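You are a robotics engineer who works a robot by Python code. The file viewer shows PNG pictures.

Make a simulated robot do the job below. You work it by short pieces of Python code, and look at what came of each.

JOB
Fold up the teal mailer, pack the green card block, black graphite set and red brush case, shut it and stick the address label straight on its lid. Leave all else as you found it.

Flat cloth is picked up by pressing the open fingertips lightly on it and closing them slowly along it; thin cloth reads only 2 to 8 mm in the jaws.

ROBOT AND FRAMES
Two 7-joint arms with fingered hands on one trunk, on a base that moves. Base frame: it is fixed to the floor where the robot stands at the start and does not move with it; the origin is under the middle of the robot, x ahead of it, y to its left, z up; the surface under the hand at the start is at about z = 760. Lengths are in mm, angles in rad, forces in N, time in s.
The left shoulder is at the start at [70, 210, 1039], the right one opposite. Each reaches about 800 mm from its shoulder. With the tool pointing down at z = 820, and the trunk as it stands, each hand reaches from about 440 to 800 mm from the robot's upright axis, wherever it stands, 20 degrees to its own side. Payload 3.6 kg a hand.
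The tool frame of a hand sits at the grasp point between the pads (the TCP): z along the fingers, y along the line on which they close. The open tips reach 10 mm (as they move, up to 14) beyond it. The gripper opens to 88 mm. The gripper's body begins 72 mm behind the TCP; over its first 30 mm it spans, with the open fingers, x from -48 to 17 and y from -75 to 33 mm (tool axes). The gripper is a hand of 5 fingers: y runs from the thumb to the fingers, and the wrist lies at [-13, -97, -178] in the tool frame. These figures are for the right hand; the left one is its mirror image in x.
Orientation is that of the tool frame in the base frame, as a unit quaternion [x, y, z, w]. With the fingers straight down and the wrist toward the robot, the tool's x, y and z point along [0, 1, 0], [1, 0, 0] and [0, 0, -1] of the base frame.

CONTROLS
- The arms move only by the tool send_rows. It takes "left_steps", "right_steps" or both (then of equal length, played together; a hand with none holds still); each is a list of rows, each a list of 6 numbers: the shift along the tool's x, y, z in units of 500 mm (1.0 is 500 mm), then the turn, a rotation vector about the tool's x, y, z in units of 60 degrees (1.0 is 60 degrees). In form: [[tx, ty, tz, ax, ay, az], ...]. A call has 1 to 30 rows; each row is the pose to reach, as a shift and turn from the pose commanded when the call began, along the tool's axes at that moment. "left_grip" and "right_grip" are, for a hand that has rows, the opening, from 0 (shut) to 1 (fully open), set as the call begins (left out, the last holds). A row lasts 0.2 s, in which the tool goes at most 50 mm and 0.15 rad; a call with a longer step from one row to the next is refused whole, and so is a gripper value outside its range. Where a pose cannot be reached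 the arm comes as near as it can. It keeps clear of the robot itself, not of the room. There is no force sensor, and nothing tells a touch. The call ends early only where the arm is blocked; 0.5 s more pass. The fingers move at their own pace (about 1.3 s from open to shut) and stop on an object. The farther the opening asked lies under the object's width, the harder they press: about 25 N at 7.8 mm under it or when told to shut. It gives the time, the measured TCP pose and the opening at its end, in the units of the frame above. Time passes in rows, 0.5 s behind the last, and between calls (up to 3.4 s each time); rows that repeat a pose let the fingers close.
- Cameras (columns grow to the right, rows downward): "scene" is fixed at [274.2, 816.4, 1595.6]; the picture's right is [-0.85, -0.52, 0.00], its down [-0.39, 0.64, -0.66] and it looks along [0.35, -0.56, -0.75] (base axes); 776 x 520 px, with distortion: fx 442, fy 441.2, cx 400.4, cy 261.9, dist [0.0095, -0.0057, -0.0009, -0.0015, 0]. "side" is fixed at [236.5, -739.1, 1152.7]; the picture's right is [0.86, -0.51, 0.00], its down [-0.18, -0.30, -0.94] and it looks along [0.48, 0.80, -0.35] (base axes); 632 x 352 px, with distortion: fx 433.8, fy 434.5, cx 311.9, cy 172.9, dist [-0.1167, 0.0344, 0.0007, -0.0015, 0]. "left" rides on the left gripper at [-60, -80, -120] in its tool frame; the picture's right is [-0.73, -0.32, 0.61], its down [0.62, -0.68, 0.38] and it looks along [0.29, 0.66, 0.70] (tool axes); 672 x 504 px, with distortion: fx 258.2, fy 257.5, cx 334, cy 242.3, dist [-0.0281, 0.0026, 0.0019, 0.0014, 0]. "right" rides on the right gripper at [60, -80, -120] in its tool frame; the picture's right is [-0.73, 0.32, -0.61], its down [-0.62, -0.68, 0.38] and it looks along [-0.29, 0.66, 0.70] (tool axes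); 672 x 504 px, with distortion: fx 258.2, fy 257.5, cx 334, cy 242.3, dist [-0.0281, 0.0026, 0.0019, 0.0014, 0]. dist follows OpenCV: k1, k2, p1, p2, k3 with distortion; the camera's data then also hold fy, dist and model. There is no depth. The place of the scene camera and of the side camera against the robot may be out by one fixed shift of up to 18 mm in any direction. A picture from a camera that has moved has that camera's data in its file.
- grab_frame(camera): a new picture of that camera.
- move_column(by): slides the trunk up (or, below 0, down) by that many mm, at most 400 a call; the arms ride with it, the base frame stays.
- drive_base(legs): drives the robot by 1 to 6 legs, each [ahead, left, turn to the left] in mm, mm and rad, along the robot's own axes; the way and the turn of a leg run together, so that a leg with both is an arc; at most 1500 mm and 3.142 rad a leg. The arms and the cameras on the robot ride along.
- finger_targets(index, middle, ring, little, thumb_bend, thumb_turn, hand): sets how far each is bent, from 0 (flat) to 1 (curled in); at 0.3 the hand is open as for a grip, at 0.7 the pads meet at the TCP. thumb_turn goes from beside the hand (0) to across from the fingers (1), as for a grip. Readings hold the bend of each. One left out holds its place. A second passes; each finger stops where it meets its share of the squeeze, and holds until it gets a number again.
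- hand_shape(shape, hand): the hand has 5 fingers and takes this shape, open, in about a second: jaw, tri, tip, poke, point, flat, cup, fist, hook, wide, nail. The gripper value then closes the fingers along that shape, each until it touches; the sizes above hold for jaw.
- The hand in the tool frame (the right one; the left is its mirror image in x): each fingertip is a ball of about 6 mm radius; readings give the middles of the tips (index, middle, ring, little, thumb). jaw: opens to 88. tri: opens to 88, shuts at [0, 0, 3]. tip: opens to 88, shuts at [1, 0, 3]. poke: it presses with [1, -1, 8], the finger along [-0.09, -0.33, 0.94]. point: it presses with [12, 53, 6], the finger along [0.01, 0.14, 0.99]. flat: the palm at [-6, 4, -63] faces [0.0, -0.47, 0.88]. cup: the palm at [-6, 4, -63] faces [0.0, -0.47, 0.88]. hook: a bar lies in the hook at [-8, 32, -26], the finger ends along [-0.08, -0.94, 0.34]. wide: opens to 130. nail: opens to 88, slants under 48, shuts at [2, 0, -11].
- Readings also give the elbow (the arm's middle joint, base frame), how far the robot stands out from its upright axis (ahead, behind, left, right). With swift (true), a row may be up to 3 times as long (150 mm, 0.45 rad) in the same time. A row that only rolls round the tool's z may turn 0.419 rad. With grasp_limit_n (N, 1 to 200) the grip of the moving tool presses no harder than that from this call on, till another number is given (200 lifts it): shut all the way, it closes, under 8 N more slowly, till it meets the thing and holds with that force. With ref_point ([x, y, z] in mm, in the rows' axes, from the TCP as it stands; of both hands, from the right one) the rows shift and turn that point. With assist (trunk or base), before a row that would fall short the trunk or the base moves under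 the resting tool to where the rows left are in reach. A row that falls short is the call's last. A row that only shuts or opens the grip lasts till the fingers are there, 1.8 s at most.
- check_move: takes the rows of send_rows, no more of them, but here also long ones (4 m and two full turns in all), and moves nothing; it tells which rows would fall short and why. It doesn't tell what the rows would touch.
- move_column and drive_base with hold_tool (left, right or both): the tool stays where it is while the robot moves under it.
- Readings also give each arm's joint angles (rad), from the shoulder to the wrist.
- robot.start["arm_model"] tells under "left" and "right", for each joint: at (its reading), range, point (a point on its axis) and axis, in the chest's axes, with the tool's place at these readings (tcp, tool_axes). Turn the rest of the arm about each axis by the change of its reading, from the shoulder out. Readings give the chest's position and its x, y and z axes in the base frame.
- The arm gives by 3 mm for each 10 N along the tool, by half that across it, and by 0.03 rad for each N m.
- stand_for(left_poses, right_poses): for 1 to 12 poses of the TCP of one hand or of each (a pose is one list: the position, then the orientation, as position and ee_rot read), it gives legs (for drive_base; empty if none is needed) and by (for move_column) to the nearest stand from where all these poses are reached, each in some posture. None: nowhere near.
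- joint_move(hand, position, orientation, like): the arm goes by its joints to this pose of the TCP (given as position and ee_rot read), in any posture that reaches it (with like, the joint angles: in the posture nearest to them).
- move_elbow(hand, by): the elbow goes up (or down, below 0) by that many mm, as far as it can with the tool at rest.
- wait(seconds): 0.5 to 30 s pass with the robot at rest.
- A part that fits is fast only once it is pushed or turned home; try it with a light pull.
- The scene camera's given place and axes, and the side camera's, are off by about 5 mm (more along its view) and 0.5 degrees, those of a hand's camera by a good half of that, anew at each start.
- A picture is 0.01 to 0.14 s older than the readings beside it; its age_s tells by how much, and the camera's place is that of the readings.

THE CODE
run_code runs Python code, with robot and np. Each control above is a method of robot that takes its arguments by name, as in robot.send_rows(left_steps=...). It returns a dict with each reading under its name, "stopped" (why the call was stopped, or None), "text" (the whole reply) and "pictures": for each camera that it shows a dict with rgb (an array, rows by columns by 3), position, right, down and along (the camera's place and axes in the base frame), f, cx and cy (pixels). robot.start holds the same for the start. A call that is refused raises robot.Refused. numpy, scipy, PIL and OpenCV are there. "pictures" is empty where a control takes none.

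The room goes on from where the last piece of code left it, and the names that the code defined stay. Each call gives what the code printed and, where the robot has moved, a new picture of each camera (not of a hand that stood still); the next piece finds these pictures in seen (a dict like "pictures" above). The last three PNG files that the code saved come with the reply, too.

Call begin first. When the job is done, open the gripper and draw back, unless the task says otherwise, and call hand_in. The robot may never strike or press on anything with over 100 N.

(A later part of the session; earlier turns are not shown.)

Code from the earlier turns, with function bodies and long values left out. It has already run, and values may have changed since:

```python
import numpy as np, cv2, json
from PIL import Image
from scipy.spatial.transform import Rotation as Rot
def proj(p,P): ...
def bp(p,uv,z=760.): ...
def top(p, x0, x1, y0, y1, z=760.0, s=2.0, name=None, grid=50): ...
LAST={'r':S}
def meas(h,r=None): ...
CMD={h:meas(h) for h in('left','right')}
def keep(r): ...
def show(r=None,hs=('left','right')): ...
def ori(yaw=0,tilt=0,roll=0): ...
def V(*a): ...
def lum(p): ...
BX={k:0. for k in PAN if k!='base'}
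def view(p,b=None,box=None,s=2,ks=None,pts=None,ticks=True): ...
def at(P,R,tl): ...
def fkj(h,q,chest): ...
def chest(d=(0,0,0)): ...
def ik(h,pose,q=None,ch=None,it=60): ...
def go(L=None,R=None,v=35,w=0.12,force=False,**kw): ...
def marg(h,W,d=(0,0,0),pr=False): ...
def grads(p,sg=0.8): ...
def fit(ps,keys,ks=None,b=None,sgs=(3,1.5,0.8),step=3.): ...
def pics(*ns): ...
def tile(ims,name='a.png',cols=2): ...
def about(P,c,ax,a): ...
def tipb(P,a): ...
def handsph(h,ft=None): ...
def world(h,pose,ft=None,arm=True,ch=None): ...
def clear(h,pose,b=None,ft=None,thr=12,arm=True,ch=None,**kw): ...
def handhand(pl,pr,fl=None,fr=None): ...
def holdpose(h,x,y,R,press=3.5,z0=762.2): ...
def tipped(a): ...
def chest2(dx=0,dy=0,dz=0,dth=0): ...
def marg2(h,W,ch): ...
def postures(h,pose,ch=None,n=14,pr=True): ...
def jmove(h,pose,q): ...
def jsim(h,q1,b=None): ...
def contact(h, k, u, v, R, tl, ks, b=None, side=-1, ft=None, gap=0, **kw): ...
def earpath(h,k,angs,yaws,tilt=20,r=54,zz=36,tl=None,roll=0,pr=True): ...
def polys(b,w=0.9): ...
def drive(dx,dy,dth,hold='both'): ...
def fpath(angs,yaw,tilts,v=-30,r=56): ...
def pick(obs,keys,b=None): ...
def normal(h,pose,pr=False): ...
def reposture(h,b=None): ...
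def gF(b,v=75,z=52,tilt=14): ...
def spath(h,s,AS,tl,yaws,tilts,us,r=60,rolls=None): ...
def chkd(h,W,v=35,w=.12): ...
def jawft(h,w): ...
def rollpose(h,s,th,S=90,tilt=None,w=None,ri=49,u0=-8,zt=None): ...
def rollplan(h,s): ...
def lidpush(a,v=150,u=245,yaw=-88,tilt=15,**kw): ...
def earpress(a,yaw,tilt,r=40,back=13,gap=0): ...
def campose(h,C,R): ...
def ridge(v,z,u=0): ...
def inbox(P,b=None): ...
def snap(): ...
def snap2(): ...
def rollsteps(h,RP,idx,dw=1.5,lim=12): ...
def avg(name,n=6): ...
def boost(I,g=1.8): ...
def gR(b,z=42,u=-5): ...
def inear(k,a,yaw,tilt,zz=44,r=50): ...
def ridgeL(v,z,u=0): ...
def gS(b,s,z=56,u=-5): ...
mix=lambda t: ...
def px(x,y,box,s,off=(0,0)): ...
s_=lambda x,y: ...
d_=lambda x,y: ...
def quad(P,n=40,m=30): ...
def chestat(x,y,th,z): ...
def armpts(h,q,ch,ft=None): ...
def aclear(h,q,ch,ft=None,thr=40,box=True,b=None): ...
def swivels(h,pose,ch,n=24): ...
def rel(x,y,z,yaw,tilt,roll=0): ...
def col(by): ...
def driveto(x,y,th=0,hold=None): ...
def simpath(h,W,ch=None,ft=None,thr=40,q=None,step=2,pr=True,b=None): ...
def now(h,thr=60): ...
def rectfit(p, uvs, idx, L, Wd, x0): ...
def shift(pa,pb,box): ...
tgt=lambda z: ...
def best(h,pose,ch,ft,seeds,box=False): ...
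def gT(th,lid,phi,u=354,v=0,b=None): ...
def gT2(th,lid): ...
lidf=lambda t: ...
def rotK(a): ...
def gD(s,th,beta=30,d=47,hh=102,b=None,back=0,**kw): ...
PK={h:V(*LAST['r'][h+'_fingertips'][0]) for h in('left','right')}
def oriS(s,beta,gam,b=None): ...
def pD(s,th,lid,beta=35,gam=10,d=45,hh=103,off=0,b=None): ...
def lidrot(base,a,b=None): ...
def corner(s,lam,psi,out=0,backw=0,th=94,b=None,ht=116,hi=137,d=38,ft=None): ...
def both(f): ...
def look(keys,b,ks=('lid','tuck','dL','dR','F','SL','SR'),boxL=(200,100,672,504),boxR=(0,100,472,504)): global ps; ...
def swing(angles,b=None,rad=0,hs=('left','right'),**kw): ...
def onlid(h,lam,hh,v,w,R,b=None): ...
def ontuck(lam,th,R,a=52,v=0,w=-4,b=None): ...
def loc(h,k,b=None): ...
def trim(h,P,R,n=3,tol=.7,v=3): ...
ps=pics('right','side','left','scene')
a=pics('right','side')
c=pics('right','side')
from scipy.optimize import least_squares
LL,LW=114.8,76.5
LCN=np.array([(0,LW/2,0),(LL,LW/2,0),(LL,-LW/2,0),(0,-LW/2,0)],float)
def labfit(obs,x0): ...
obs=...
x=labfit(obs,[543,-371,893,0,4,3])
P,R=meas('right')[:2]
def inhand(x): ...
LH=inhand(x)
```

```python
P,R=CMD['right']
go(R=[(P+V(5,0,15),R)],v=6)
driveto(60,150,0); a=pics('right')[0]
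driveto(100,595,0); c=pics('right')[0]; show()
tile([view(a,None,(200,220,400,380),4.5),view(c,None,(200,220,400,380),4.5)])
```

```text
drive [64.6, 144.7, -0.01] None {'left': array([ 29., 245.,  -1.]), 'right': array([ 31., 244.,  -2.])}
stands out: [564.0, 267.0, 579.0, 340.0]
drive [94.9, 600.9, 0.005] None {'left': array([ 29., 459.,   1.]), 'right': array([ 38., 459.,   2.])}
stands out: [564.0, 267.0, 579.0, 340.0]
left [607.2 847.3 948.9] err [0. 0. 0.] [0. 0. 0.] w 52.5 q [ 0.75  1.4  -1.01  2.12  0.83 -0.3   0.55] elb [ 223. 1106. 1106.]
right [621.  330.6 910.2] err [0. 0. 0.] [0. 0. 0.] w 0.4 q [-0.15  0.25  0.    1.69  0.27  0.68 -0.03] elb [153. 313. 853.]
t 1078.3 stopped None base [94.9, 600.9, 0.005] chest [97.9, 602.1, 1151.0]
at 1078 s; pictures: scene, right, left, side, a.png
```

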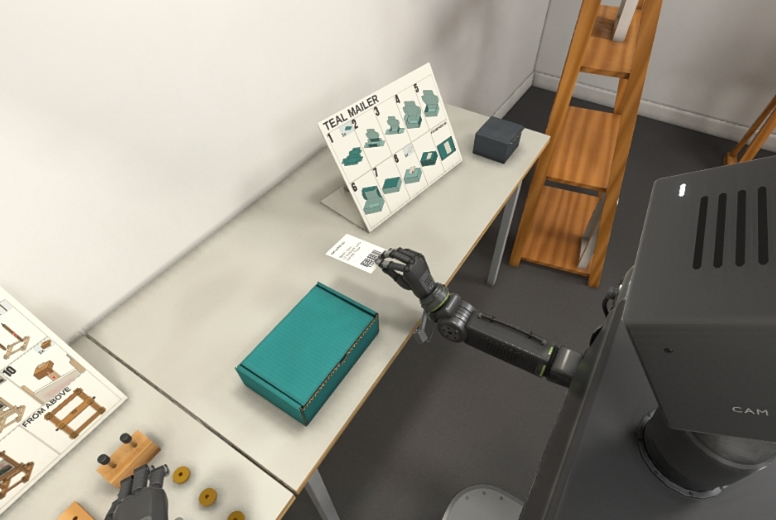

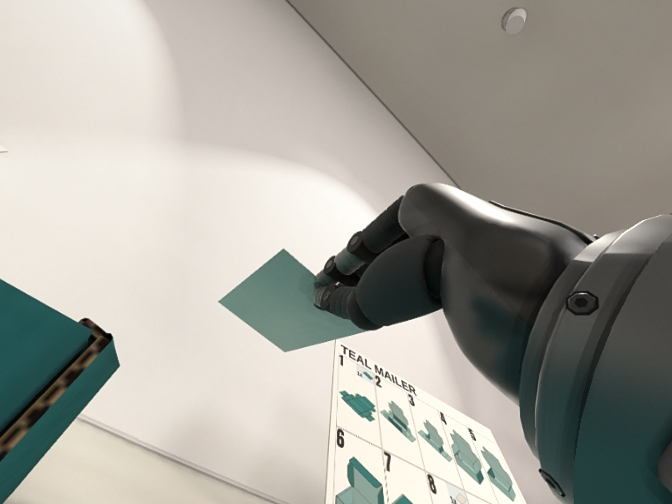

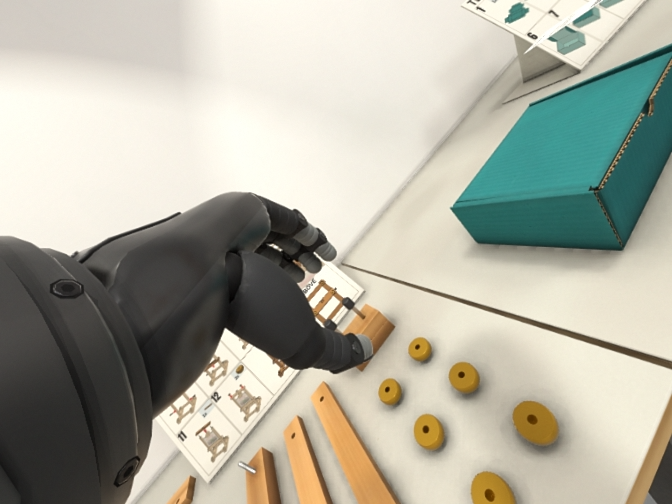

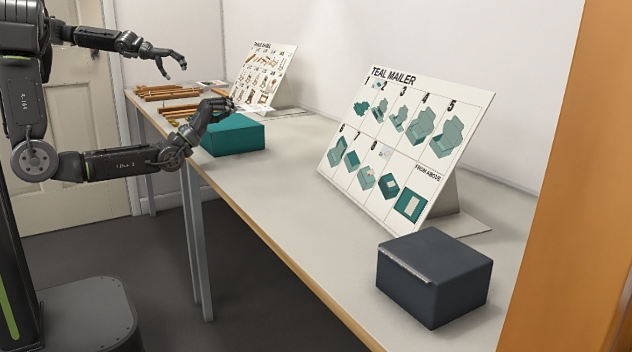

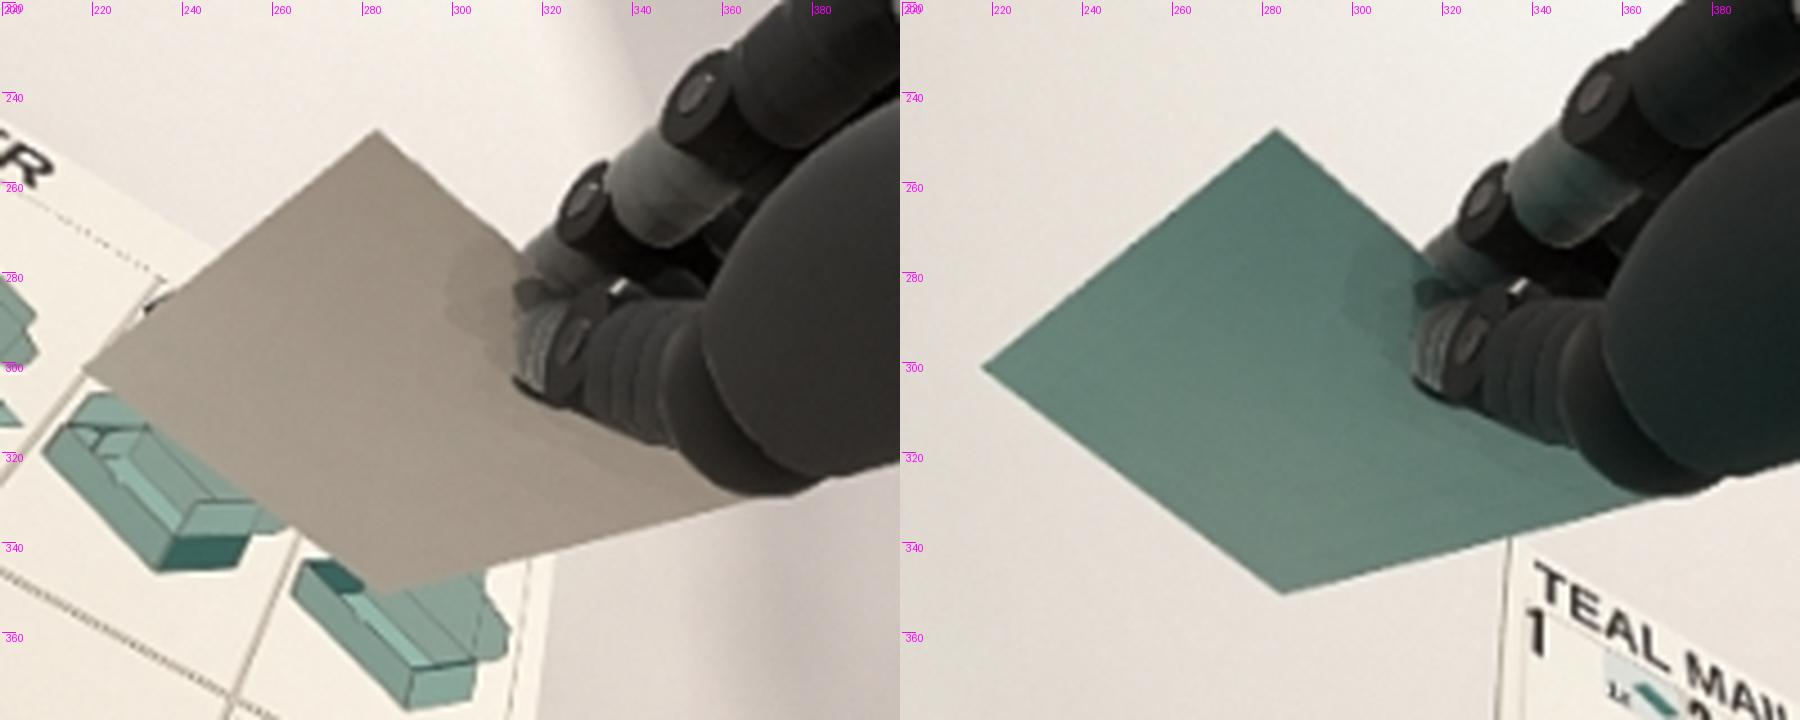

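```python
x=labfit([(c,0,(283.1,247.9),1),(c,1,(217.5,300.7),1),(c,2,(284.7,351.2),1)],[620,331,909,0,3,3.5]); LH=inhand(x); print(LH[0].round(1))
def labpose(far,yaw,pitch,roll=0):
    Q=Rot.from_euler('ZYX',[yaw,pitch,roll],degrees=True); near=np.array(far,float)-Q.apply([LL,0,0])
    R=Q*LH[1].inv(); return (near-R.apply(LH[0]),R)
FAR=V(719.5,502,835.8); AL=17
T=labpose(FAR,-.3,AL); print(T[0],clear('right',T,thr=25))
W=[labpose(FAR+V(0,-60,50),-.3,12),labpose(FAR+V(0,0,25),-.3,AL)]
simpath('right',W,thr=30); print(chkd('right',W))
RLq=ori(-72,8); TLp=at(V(708,502,845),RLq,PK['left'])
print(handhand(TLp,T))
go(R=W,v=12,w=.05); show()
WL=[(V(680,720,960),ori(-55,20))]; simpath('left',WL,thr=40); go(L=WL,v=18,w=.08,lg=1)
keep(robot.hand_shape(shape='poke',hand='left')); go(L=[CMD['left']]*2); PK['left']=V(*LAST['r']['left_fingertips'][0])
WL=[at(V(712,545,900),RLq,PK['left'])]; simpath('left',WL,thr=40); print(handhand(WL[0],CMD['right']),chkd('left',WL))
```

```text
label near-edge centre [619.  332.7 908.7] yaw,pitch(down+),roll [0.6 2.8 3.7] res 0.0
[ 2.1 -1.5 -1.9]
[611.9941264  500.57900432 870.45630414] {'thumb:F': 15, 'thumb:lid': 22, 'thumb:tuck': 22}
min margin 0.39 {} end q [-0.2  -0.01 -0.28  1.86  0.58  0.36 -0.77] elb [134. 403. 845.]
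every row is in reach
(66, 'thumb', 'index')
left [607.1 847.1 949.1] err [-0.1 -0.2  0.2] [0. 0. 0.] w 52.5 q [ 0.75  1.4  -1.01  2.12  0.83 -0.3   0.55] elb [ 223. 1106. 1106.]
right [610.8 499.  895. ] err [-1.2 -1.6 -0.5] [-0.3 -0.1  0.2] w 0.4 q [-0.22 -0.1  -0.2   1.87  0.25  0.32 -0.5 ] elb [128. 426. 846.]
t 1081.9 stopped None base [94.9, 600.9, 0.005] chest [97.7, 602.4, 1150.6]
min margin 0.46 {} end q [ 1.24  0.87 -1.29  1.67  1.64 -0.65 -0.34] elb [ 372. 1031. 1087.]
min margin 0.59 {} end q [ 1.36  0.21 -1.48  1.01  1.83 -0.83 -0.66] elb [ 463.  850. 1091.]
(91, 'index', 'index') every row is in reach
at 1086 s; pictures: scene, right, left, side
```

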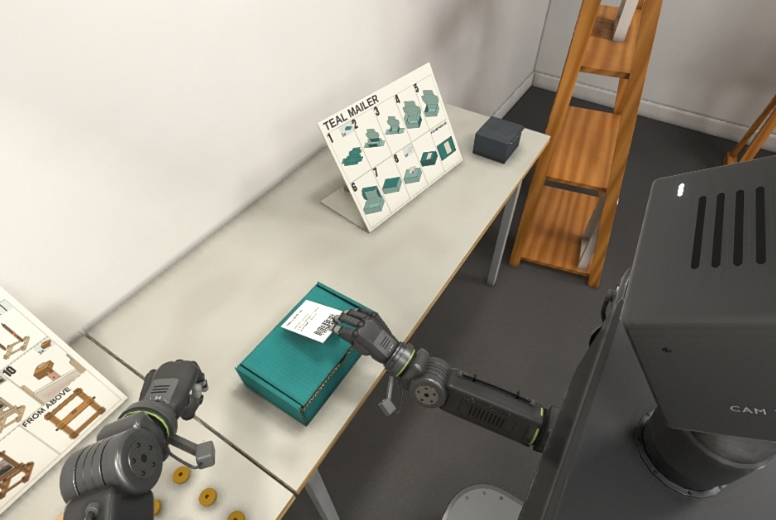

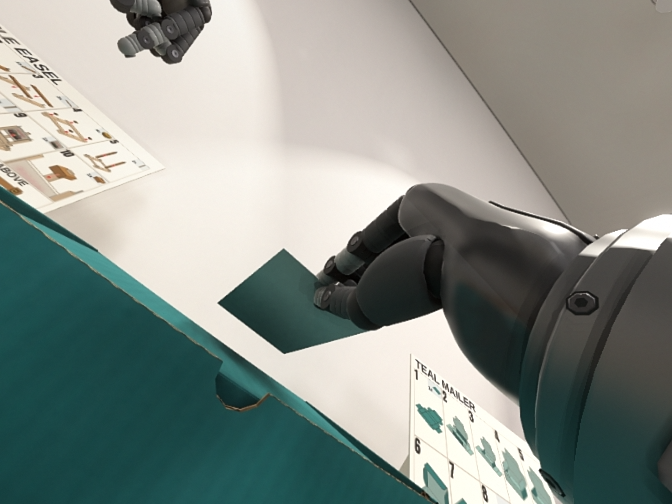

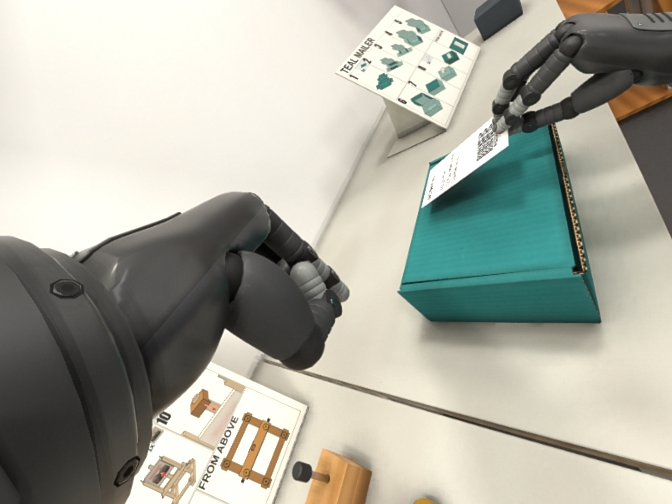

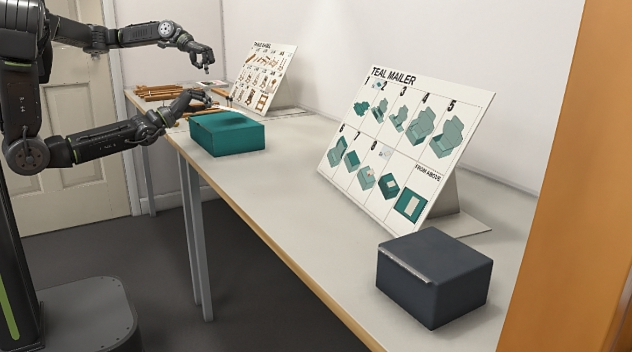

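```python
AL=15
go(L=[at(V(722,560,905),RLq,PK['left'])],v=15,w=.08)
T=labpose(FAR+V(0,0,9),-.3,AL); go(R=[T],v=5,w=.04); show()
pl=avg('left',3); pr=avg('right',3); psn=pics('scene')[0]
P,R=meas('right')[:2]; Wc=P+R.apply(LH[0])+(R*LH[1]).apply(LCN)
print(Wc.round(1))
view(pl,BX,(300,30,672,400),4,ks=['lid','F','TR','TL'],pts=Wc).save('a.png')
view(pr,None,(200,220,400,380),6,pts=Wc).save('b.png')
```

```text
left [725.9 562.2 907.5] err [ 1.8  0.6 -0.3] [ 0.1 -0.  -0.1] w 0.1 q [ 1.26  0.21 -1.23  0.97  1.64 -0.97 -0.7 ] elb [ 457.  848. 1068.]
right [608.9 500.  875.2] err [-2.  -0.6 -0.5] [-0.1  0.1  0.3] w 0.4 q [-0.2  -0.02 -0.27  1.78  0.4   0.46 -0.6 ] elb [130. 402. 846.]
t 1091.2 stopped None base [94.9, 600.9, 0.005] chest [97.7, 599.9, 1151.1]
[[606.6 540.2 874. ]
 [717.5 540.2 844. ]
 [717.5 463.7 844.2]
 [606.7 463.7 874.1]]
at 1091 s; pictures: scene, right, left, side, a.png, b.png
```

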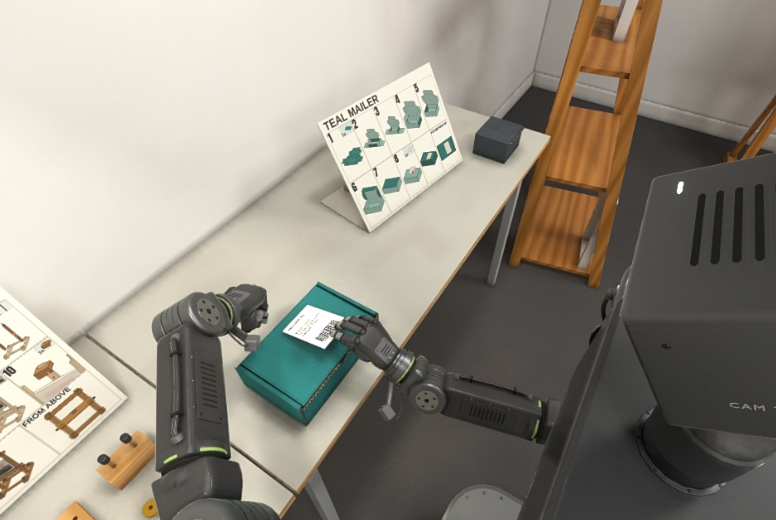

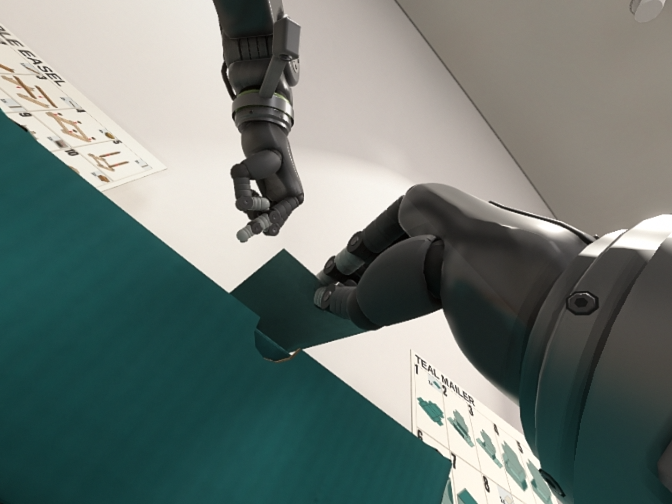

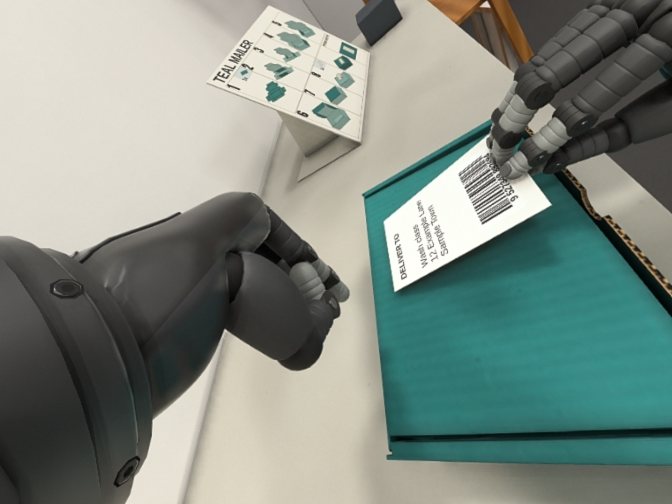

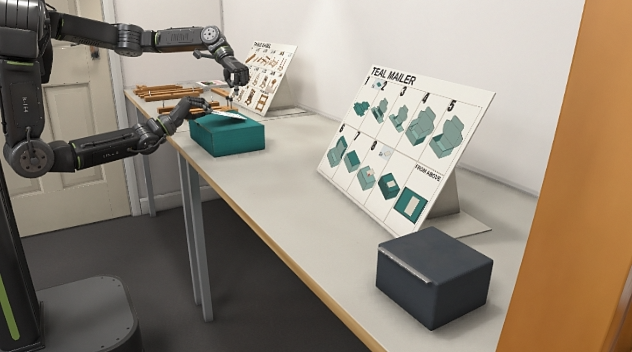

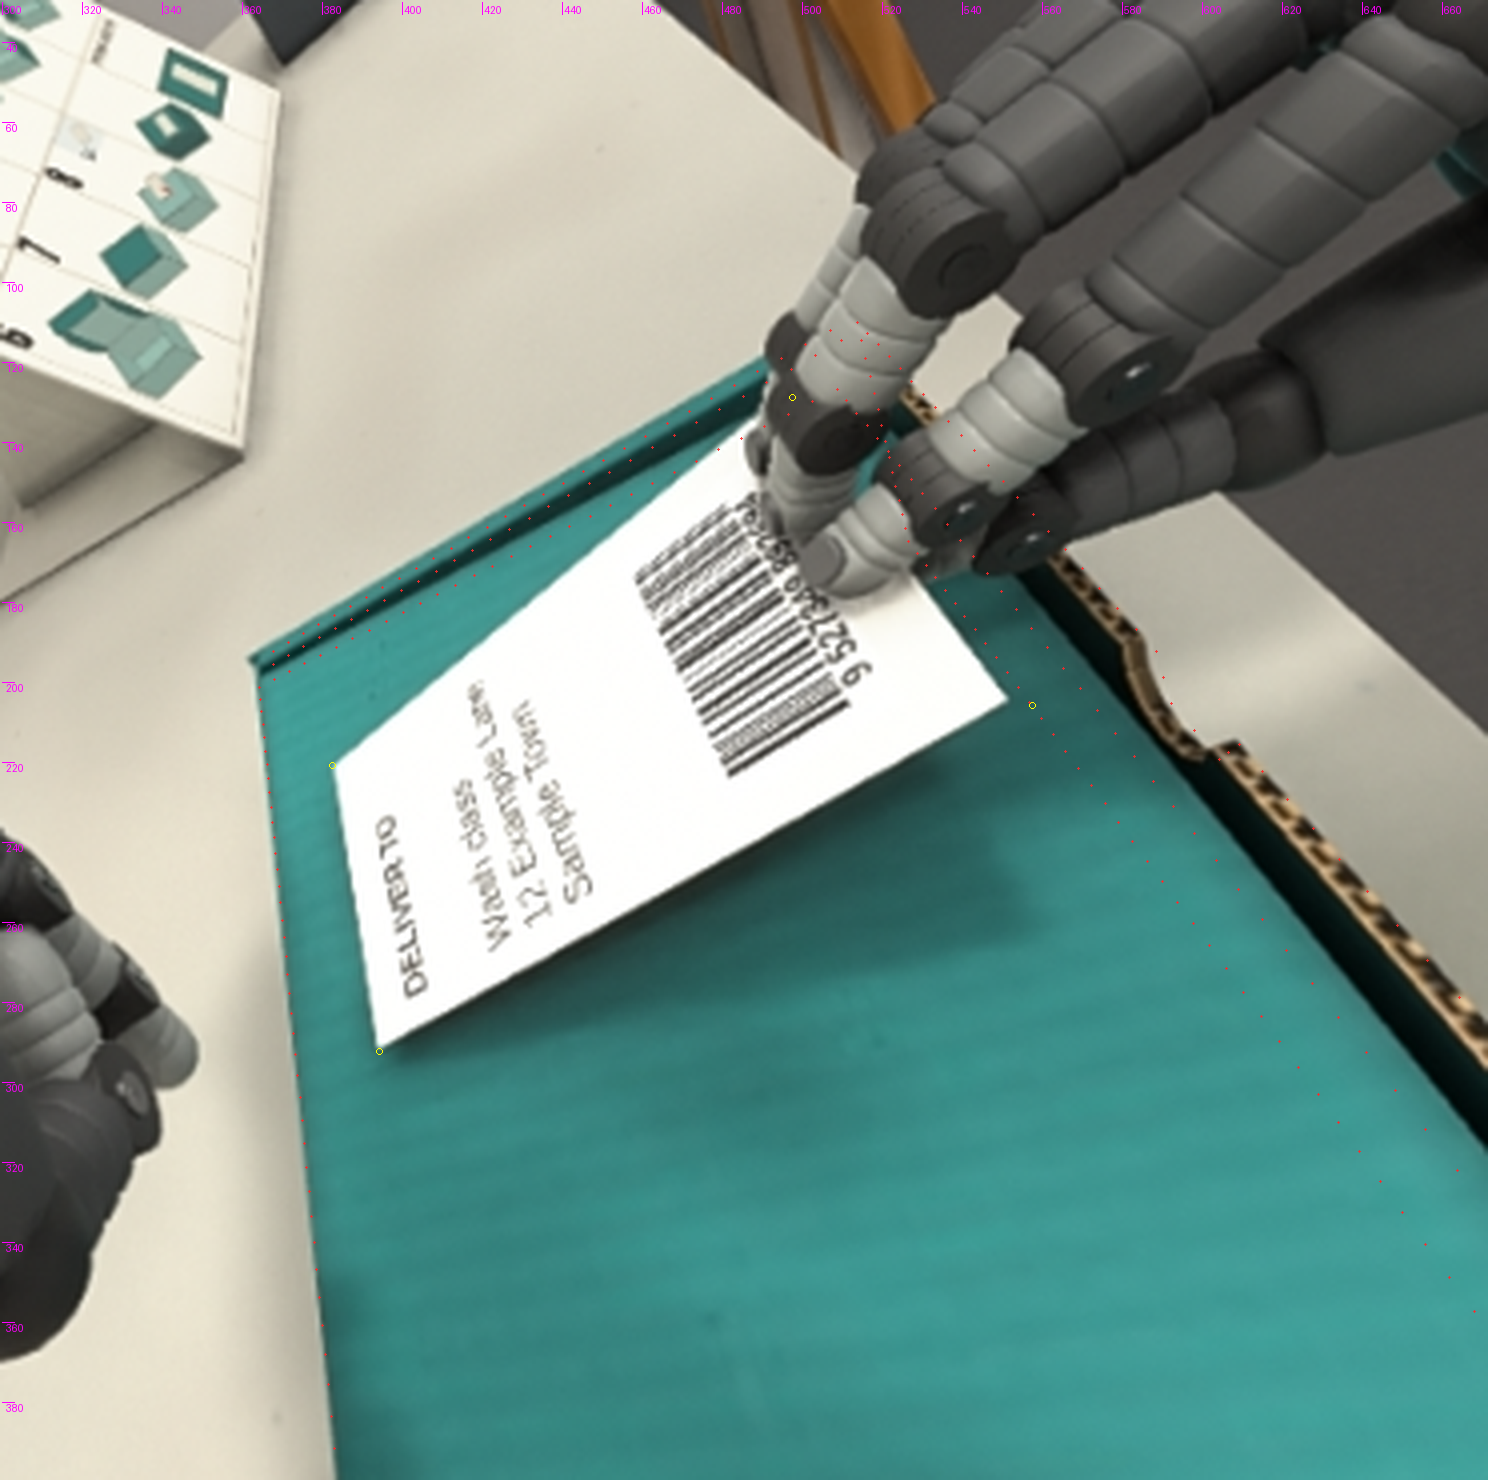

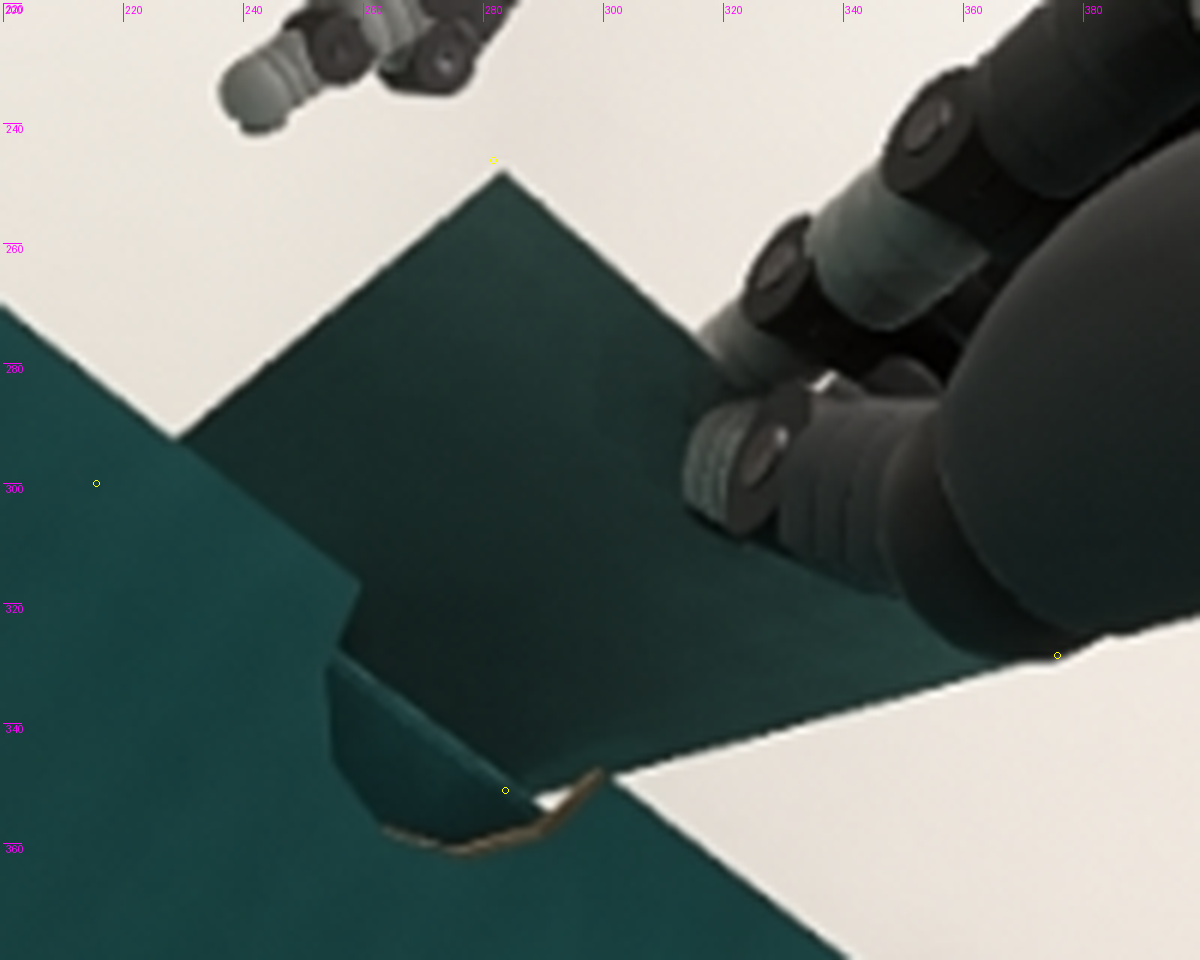

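```python
def edgefit(p,a,b,n=40,half=4):
    g=cv2.GaussianBlur(p['rgb'].astype(np.float32).mean(2),(0,0),.7); a=np.array(a,float); b=np.array(b,float); d=(b-a)/np.linalg.norm(b-a); nn=V(-d[1],d[0],0)[:2]; pts=[]
    for t in np.linspace(.06,.94,n):
        s=np.arange(-half,half+.01,.1); q=a+(b-a)*t+s[:,None]*nn
        v=cv2.remap(g,q[None,:,0].astype(np.float32),q[None,:,1].astype(np.float32),cv2.INTER_CUBIC)[0]; gr=np.abs(np.gradient(v)); w=np.maximum(gr-.6*gr.max(),0)
        pts.append((q*w[:,None]).sum(0)/w.sum())
    return np.array(pts)
def line3(p,uvs,z):
    W=np.array([bp(p,uv,z) for uv in uvs]); c=W.mean(0); d=np.linalg.svd(W-c)[2][0]
    if abs(d[0])>abs(d[1]): d=d*np.sign(d[0]); ang=np.degrees(np.arctan2(d[1],d[0]))
    else: d=d*np.sign(d[1]); ang=np.degrees(np.arctan2(-d[0],d[1]))
    return c.round(1),round(float(ang),2)
print('rear edge',line3(pl,edgefit(pl,(363,200),(387,440)),836.6))
print('right wall outer',line3(pl,edgefit(pl,(364,192),(488,119.5),half=2.5),839))
print('left wall outer',line3(pl,edgefit(pl,(392,458),(660,465),half=4),839) if False else '')
x=labfit([(pl,0,(551.3,203.8),1),(pl,1,(394,290.8),1),(pl,2,(382.5,220.3),1),(pr,0,(283.0,247.6),.7)],[607,502,874,0,15,0])
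print((x[:3]+Rot.from_euler('ZYX',x[3:],degrees=True).apply(LCN)).round(1))
x=labfit([(pl,0,(551.3,203.8),1),(pl,1,(394,290.8),1),(pl,2,(382.5,220.3),1)],[607,502,874,0,15,0])
print((x[:3]+Rot.from_euler('ZYX',x[3:],degrees=True).apply(LCN)).round(1))
top(pl,560,770,380,660,z=836,s=4,name='a.png',grid=20)
```

```text
rear edge (array([741.3, 546.1, 836.6]), -0.31)
right wall outer (array([663. , 403.1, 839. ]), -0.37)
left wall outer 
label near-edge centre [608.4 500.3 875.3] yaw,pitch(down+),roll [-0.4 16.6 -0.4] res 0.68
[[608.5 538.6 875. ]
 [718.6 537.9 842.2]
 [718.2 461.4 842.7]
 [608.2 462.1 875.5]]
label near-edge centre [608.3 499.8 874.7] yaw,pitch(down+),roll [-0.1 16.4 -0.2] res 0.0
[[608.4 538.  874.6]
 [718.5 537.8 842.2]
 [718.4 461.3 842.5]
 [608.3 461.5 874.9]]
at 1091 s; pictures: a.png
```

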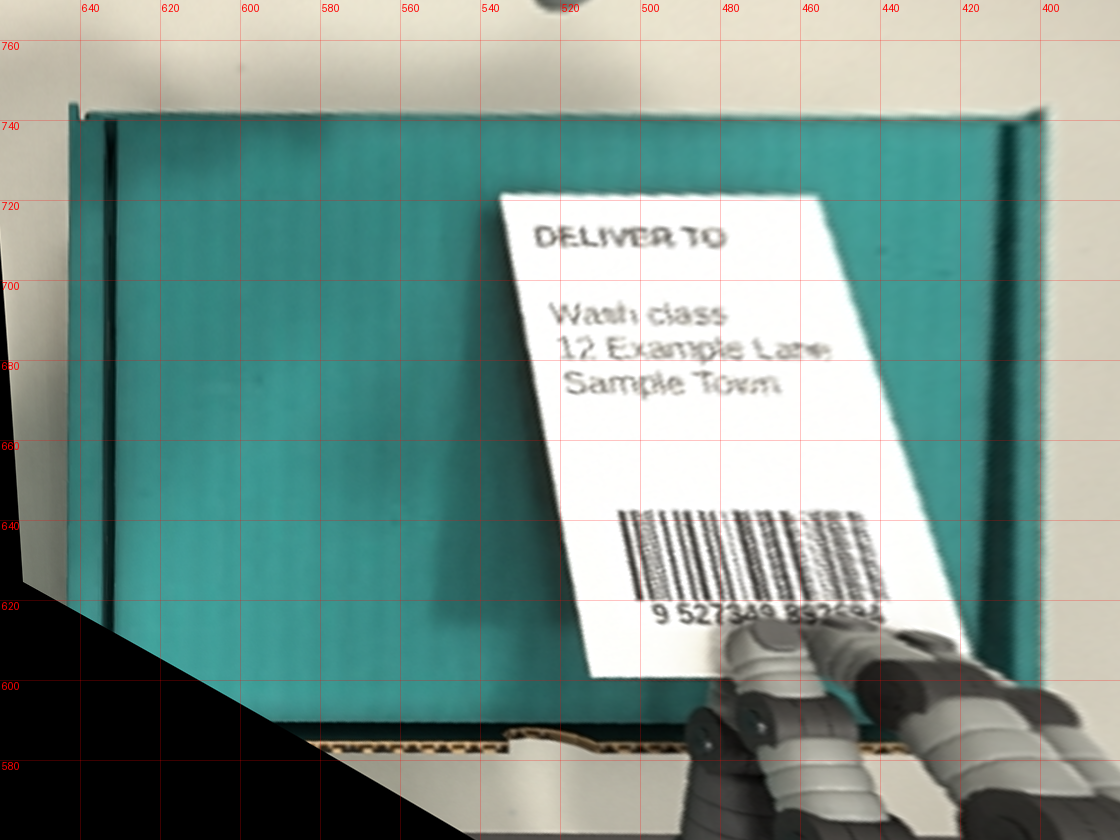

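```python
P,R=CMD['right']
go(R=[(P+V(1,1.5,-6.5),R)],v=2); show()
go(L=[at(V(712,505,870),RLq,PK['left'])],v=10)
Tl=at(V(711,501.5,851),RLq,PK['left']); go(L=[Tl],v=5); trim('left',Tl[0],RLq,n=2)
print(handhand(CMD['left'],CMD['right']))
pl=avg('left',3)
view(pl,None,(250,100,600,400),4.5).save('a.png'); top(pl,560,770,380,660,z=836,s=4,name='b.png',grid=20)
```

```text
left [726.  562.2 907.5] err [ 1.9  0.6 -0.3] [ 0.1 -0.  -0.1] w 0.1 q [ 1.26  0.21 -1.23  0.97  1.64 -0.97 -0.7 ] elb [ 457.  848. 1068.]
right [610.8 502.4 870.1] err [-1.1  0.3  0.9] [-0.1  0.1  0.3] w 0.4 q [-0.19 -0.02 -0.27  1.75  0.4   0.48 -0.59] elb [132. 403. 847.]
t 1092.4 stopped None base [94.9, 600.9, 0.005] chest [97.7, 599.9, 1151.1]
left trim [-2.7 -0.5  0.2]
(60, 'thumb', 'index')
at 1097 s; pictures: scene, right, left, side, a.png, b.png
```

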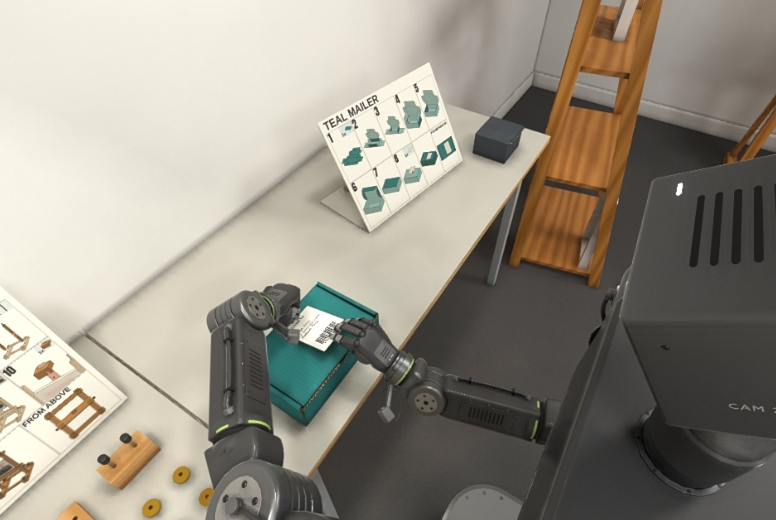

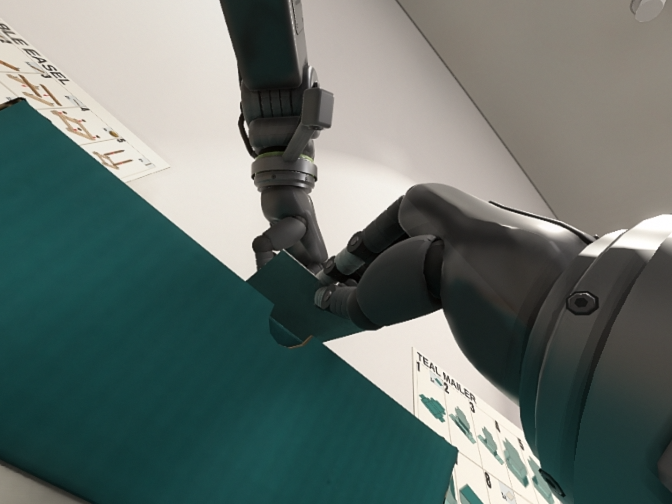

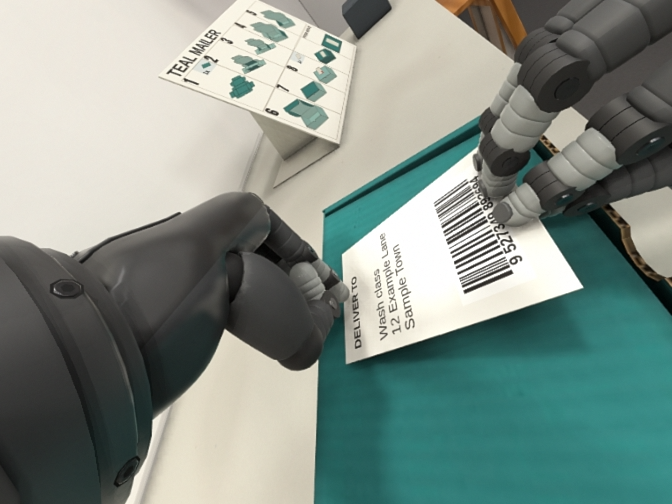

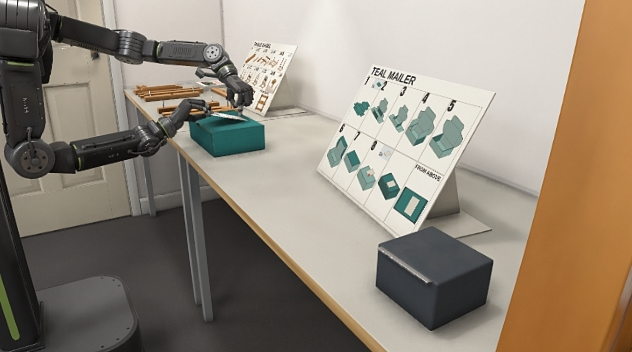

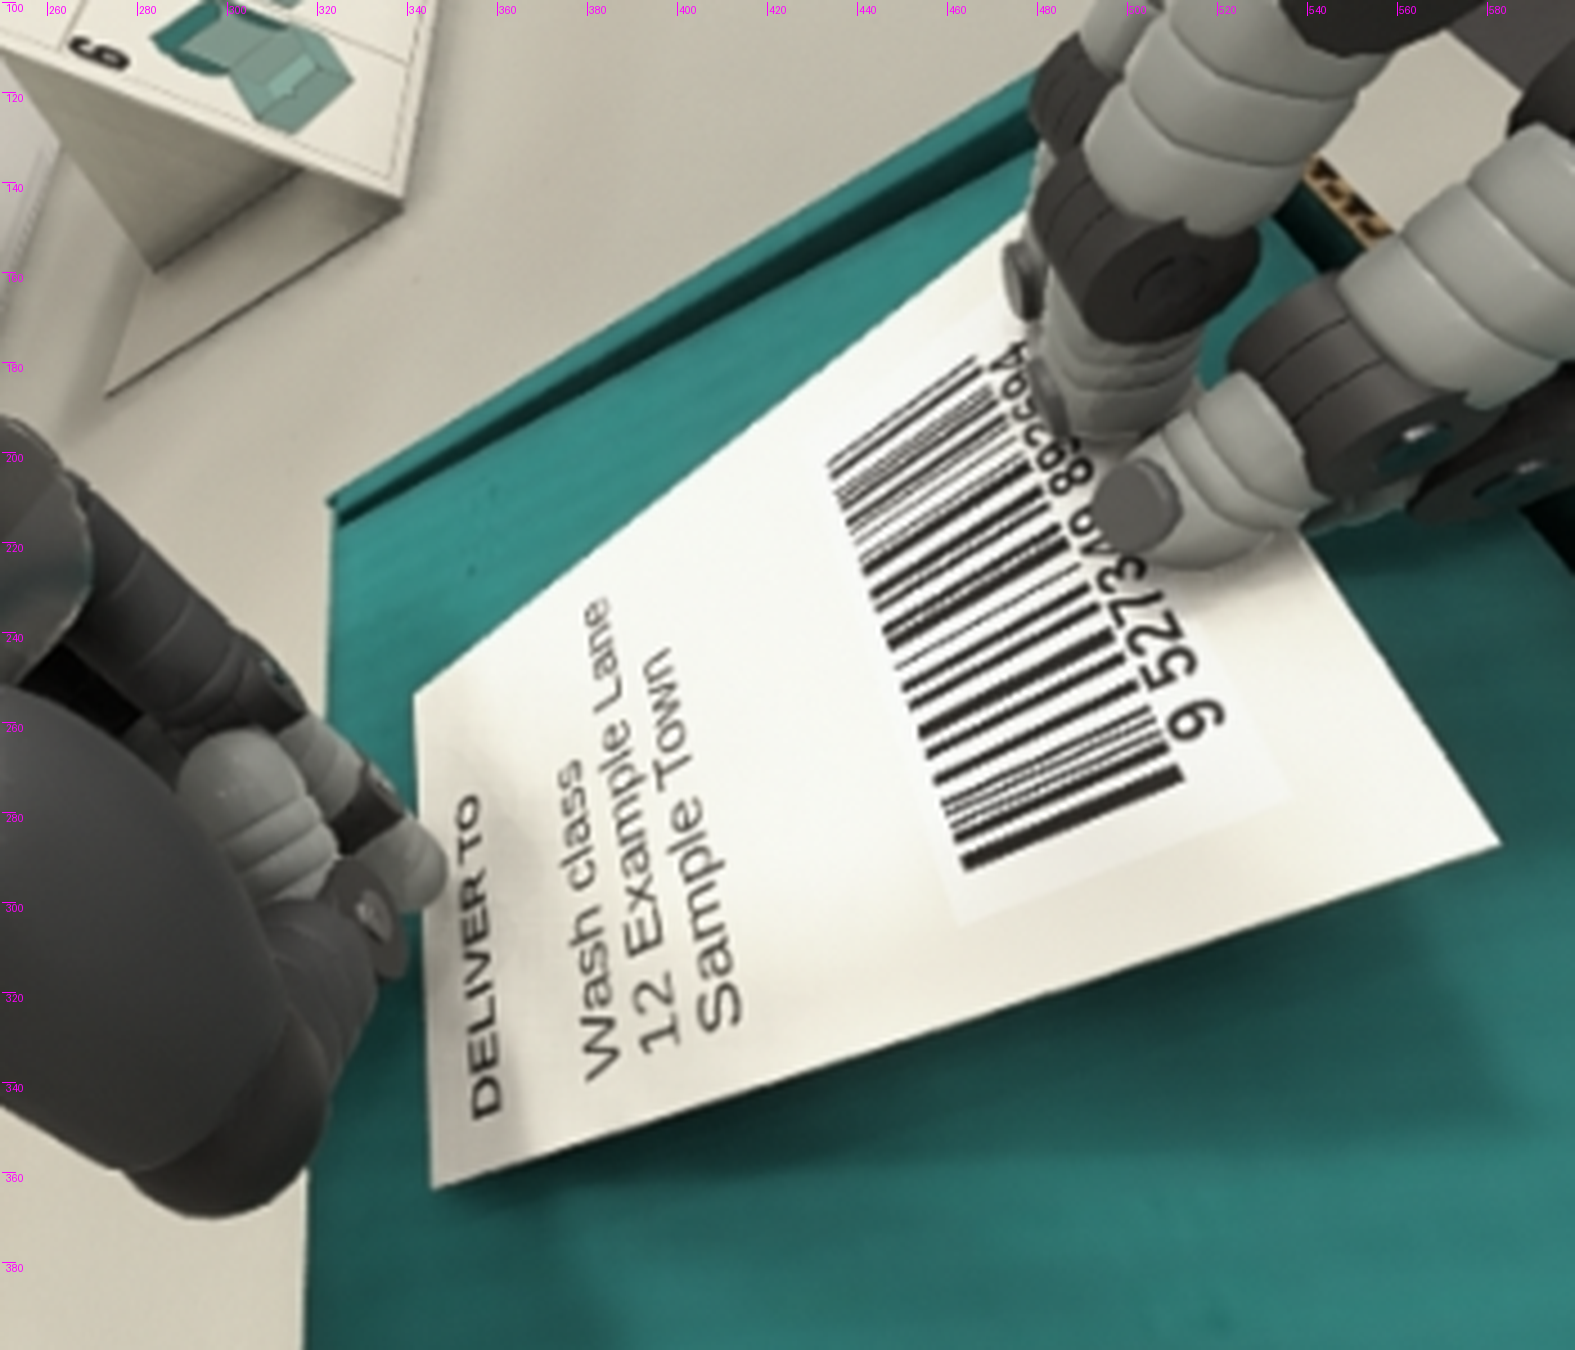

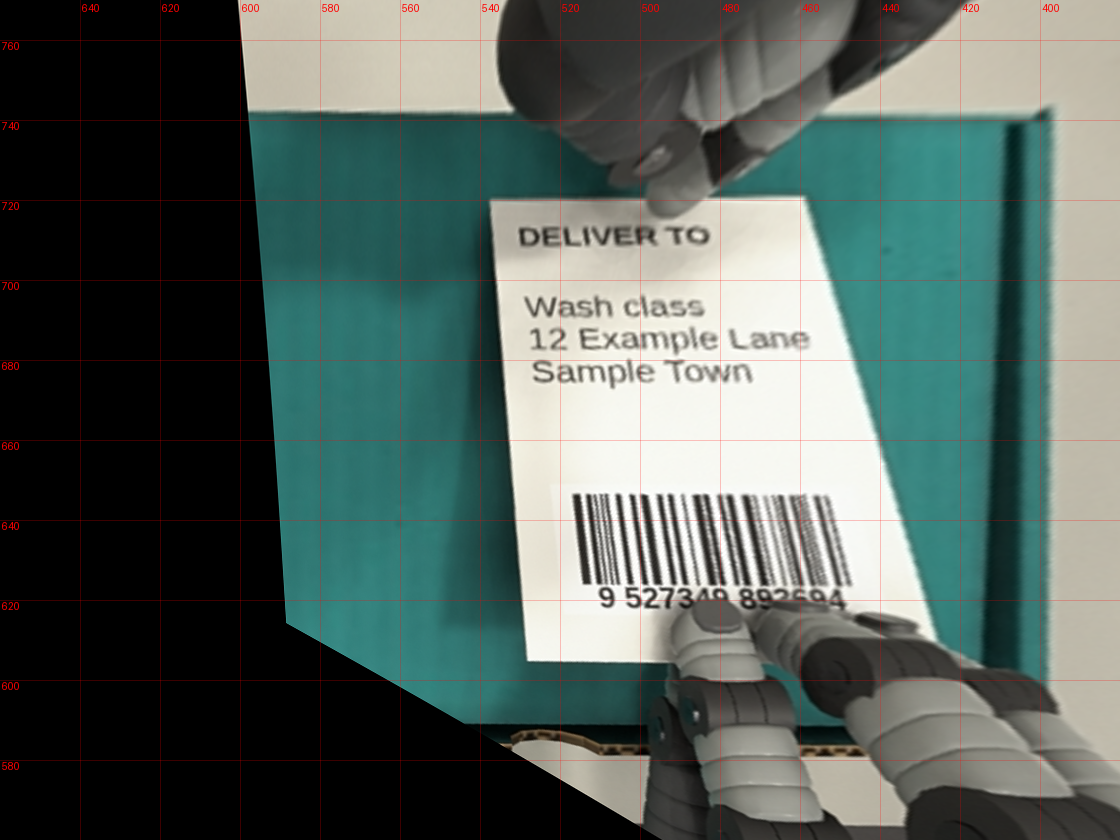

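```python
print('rear edge',line3(pl,np.vstack([edgefit(pl,(323.3,216),(322,250),n=12),edgefit(pl,(317.8,365),(314.8,500),n=25)]),836.6))
print('right wall outer',line3(pl,edgefit(pl,(323,209),(478,116),half=2.5),839))
x=labfit([(pl,0,(582.5,286.7),1),(pl,1,(345.3,363.2),1),(pl,2,(341.3,253.3),1)],[607,502,874,0,15,0])
print((x[:3]+Rot.from_euler('ZYX',x[3:],degrees=True).apply(LCN)).round(1))
pr=pics('right')[0]
print(meas('left')[0]+meas('left')[1].apply(PK['left']))
view(pr,None,(230,220,400,360),7).save('a.png')
```

```text
rear edge (array([741.3, 522.9, 836.6]), -0.31)
right wall outer (array([661.3, 401.8, 839. ]), -0.5)
label near-edge centre [609.  501.6 869.3] yaw,pitch(down+),roll [-1.2 16.  -1.8] res 0.0
[[609.4 539.8 868.2]
 [719.8 537.5 836.6]
 [718.9 461.  838.9]
 [608.5 463.3 870.4]]
[708.28792288 500.9864818  851.19898425]
at 1097 s; pictures: a.png
```

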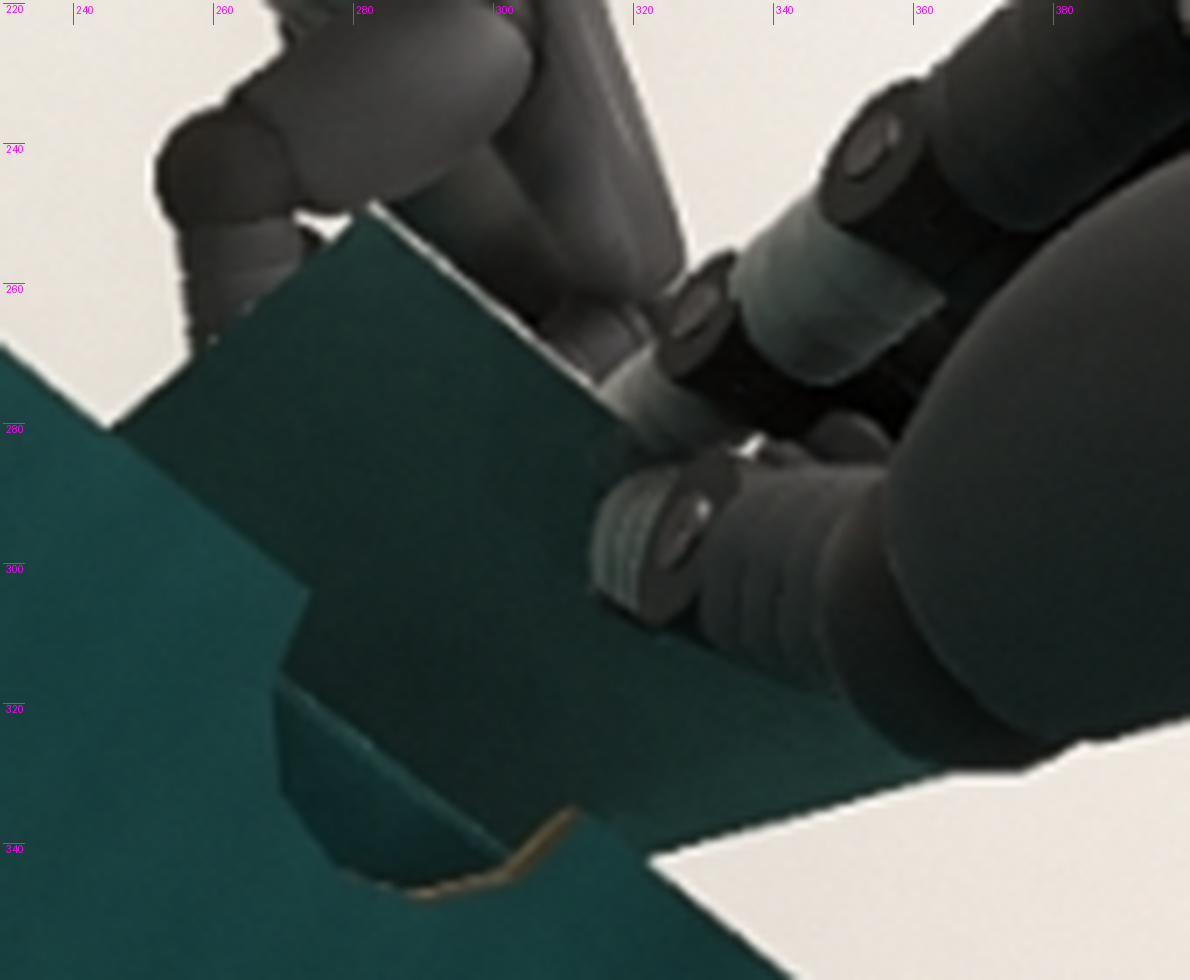

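```python
PL=CMD['left'][0]; e0=meas('left')[0]-PL
for dz in (5,8,10.5):
    go(L=[(PL+V(1.5,0,-dz),RLq)],v=2)
    print(dz,(meas('left')[0]+meas('left')[1].apply(PK['left'])).round(1),(meas('left')[0]-CMD['left'][0]-e0).round(1))
pl=avg('left',3)
view(pl,None,(250,100,620,400),4.5).save('a.png'); top(pl,560,770,380,660,z=836,s=4,name='b.png',grid=20)
```

```text
5 [711.3 502.2 847.4] [1.5 1.2 1.2]
8 [710.9 500.7 843.9] [ 1.1 -0.3  0.7]
10.5 [710.9 500.3 843.4] [ 1.1 -0.7  2.7]
at 1099 s; pictures: scene, left, side, a.png, b.png
```

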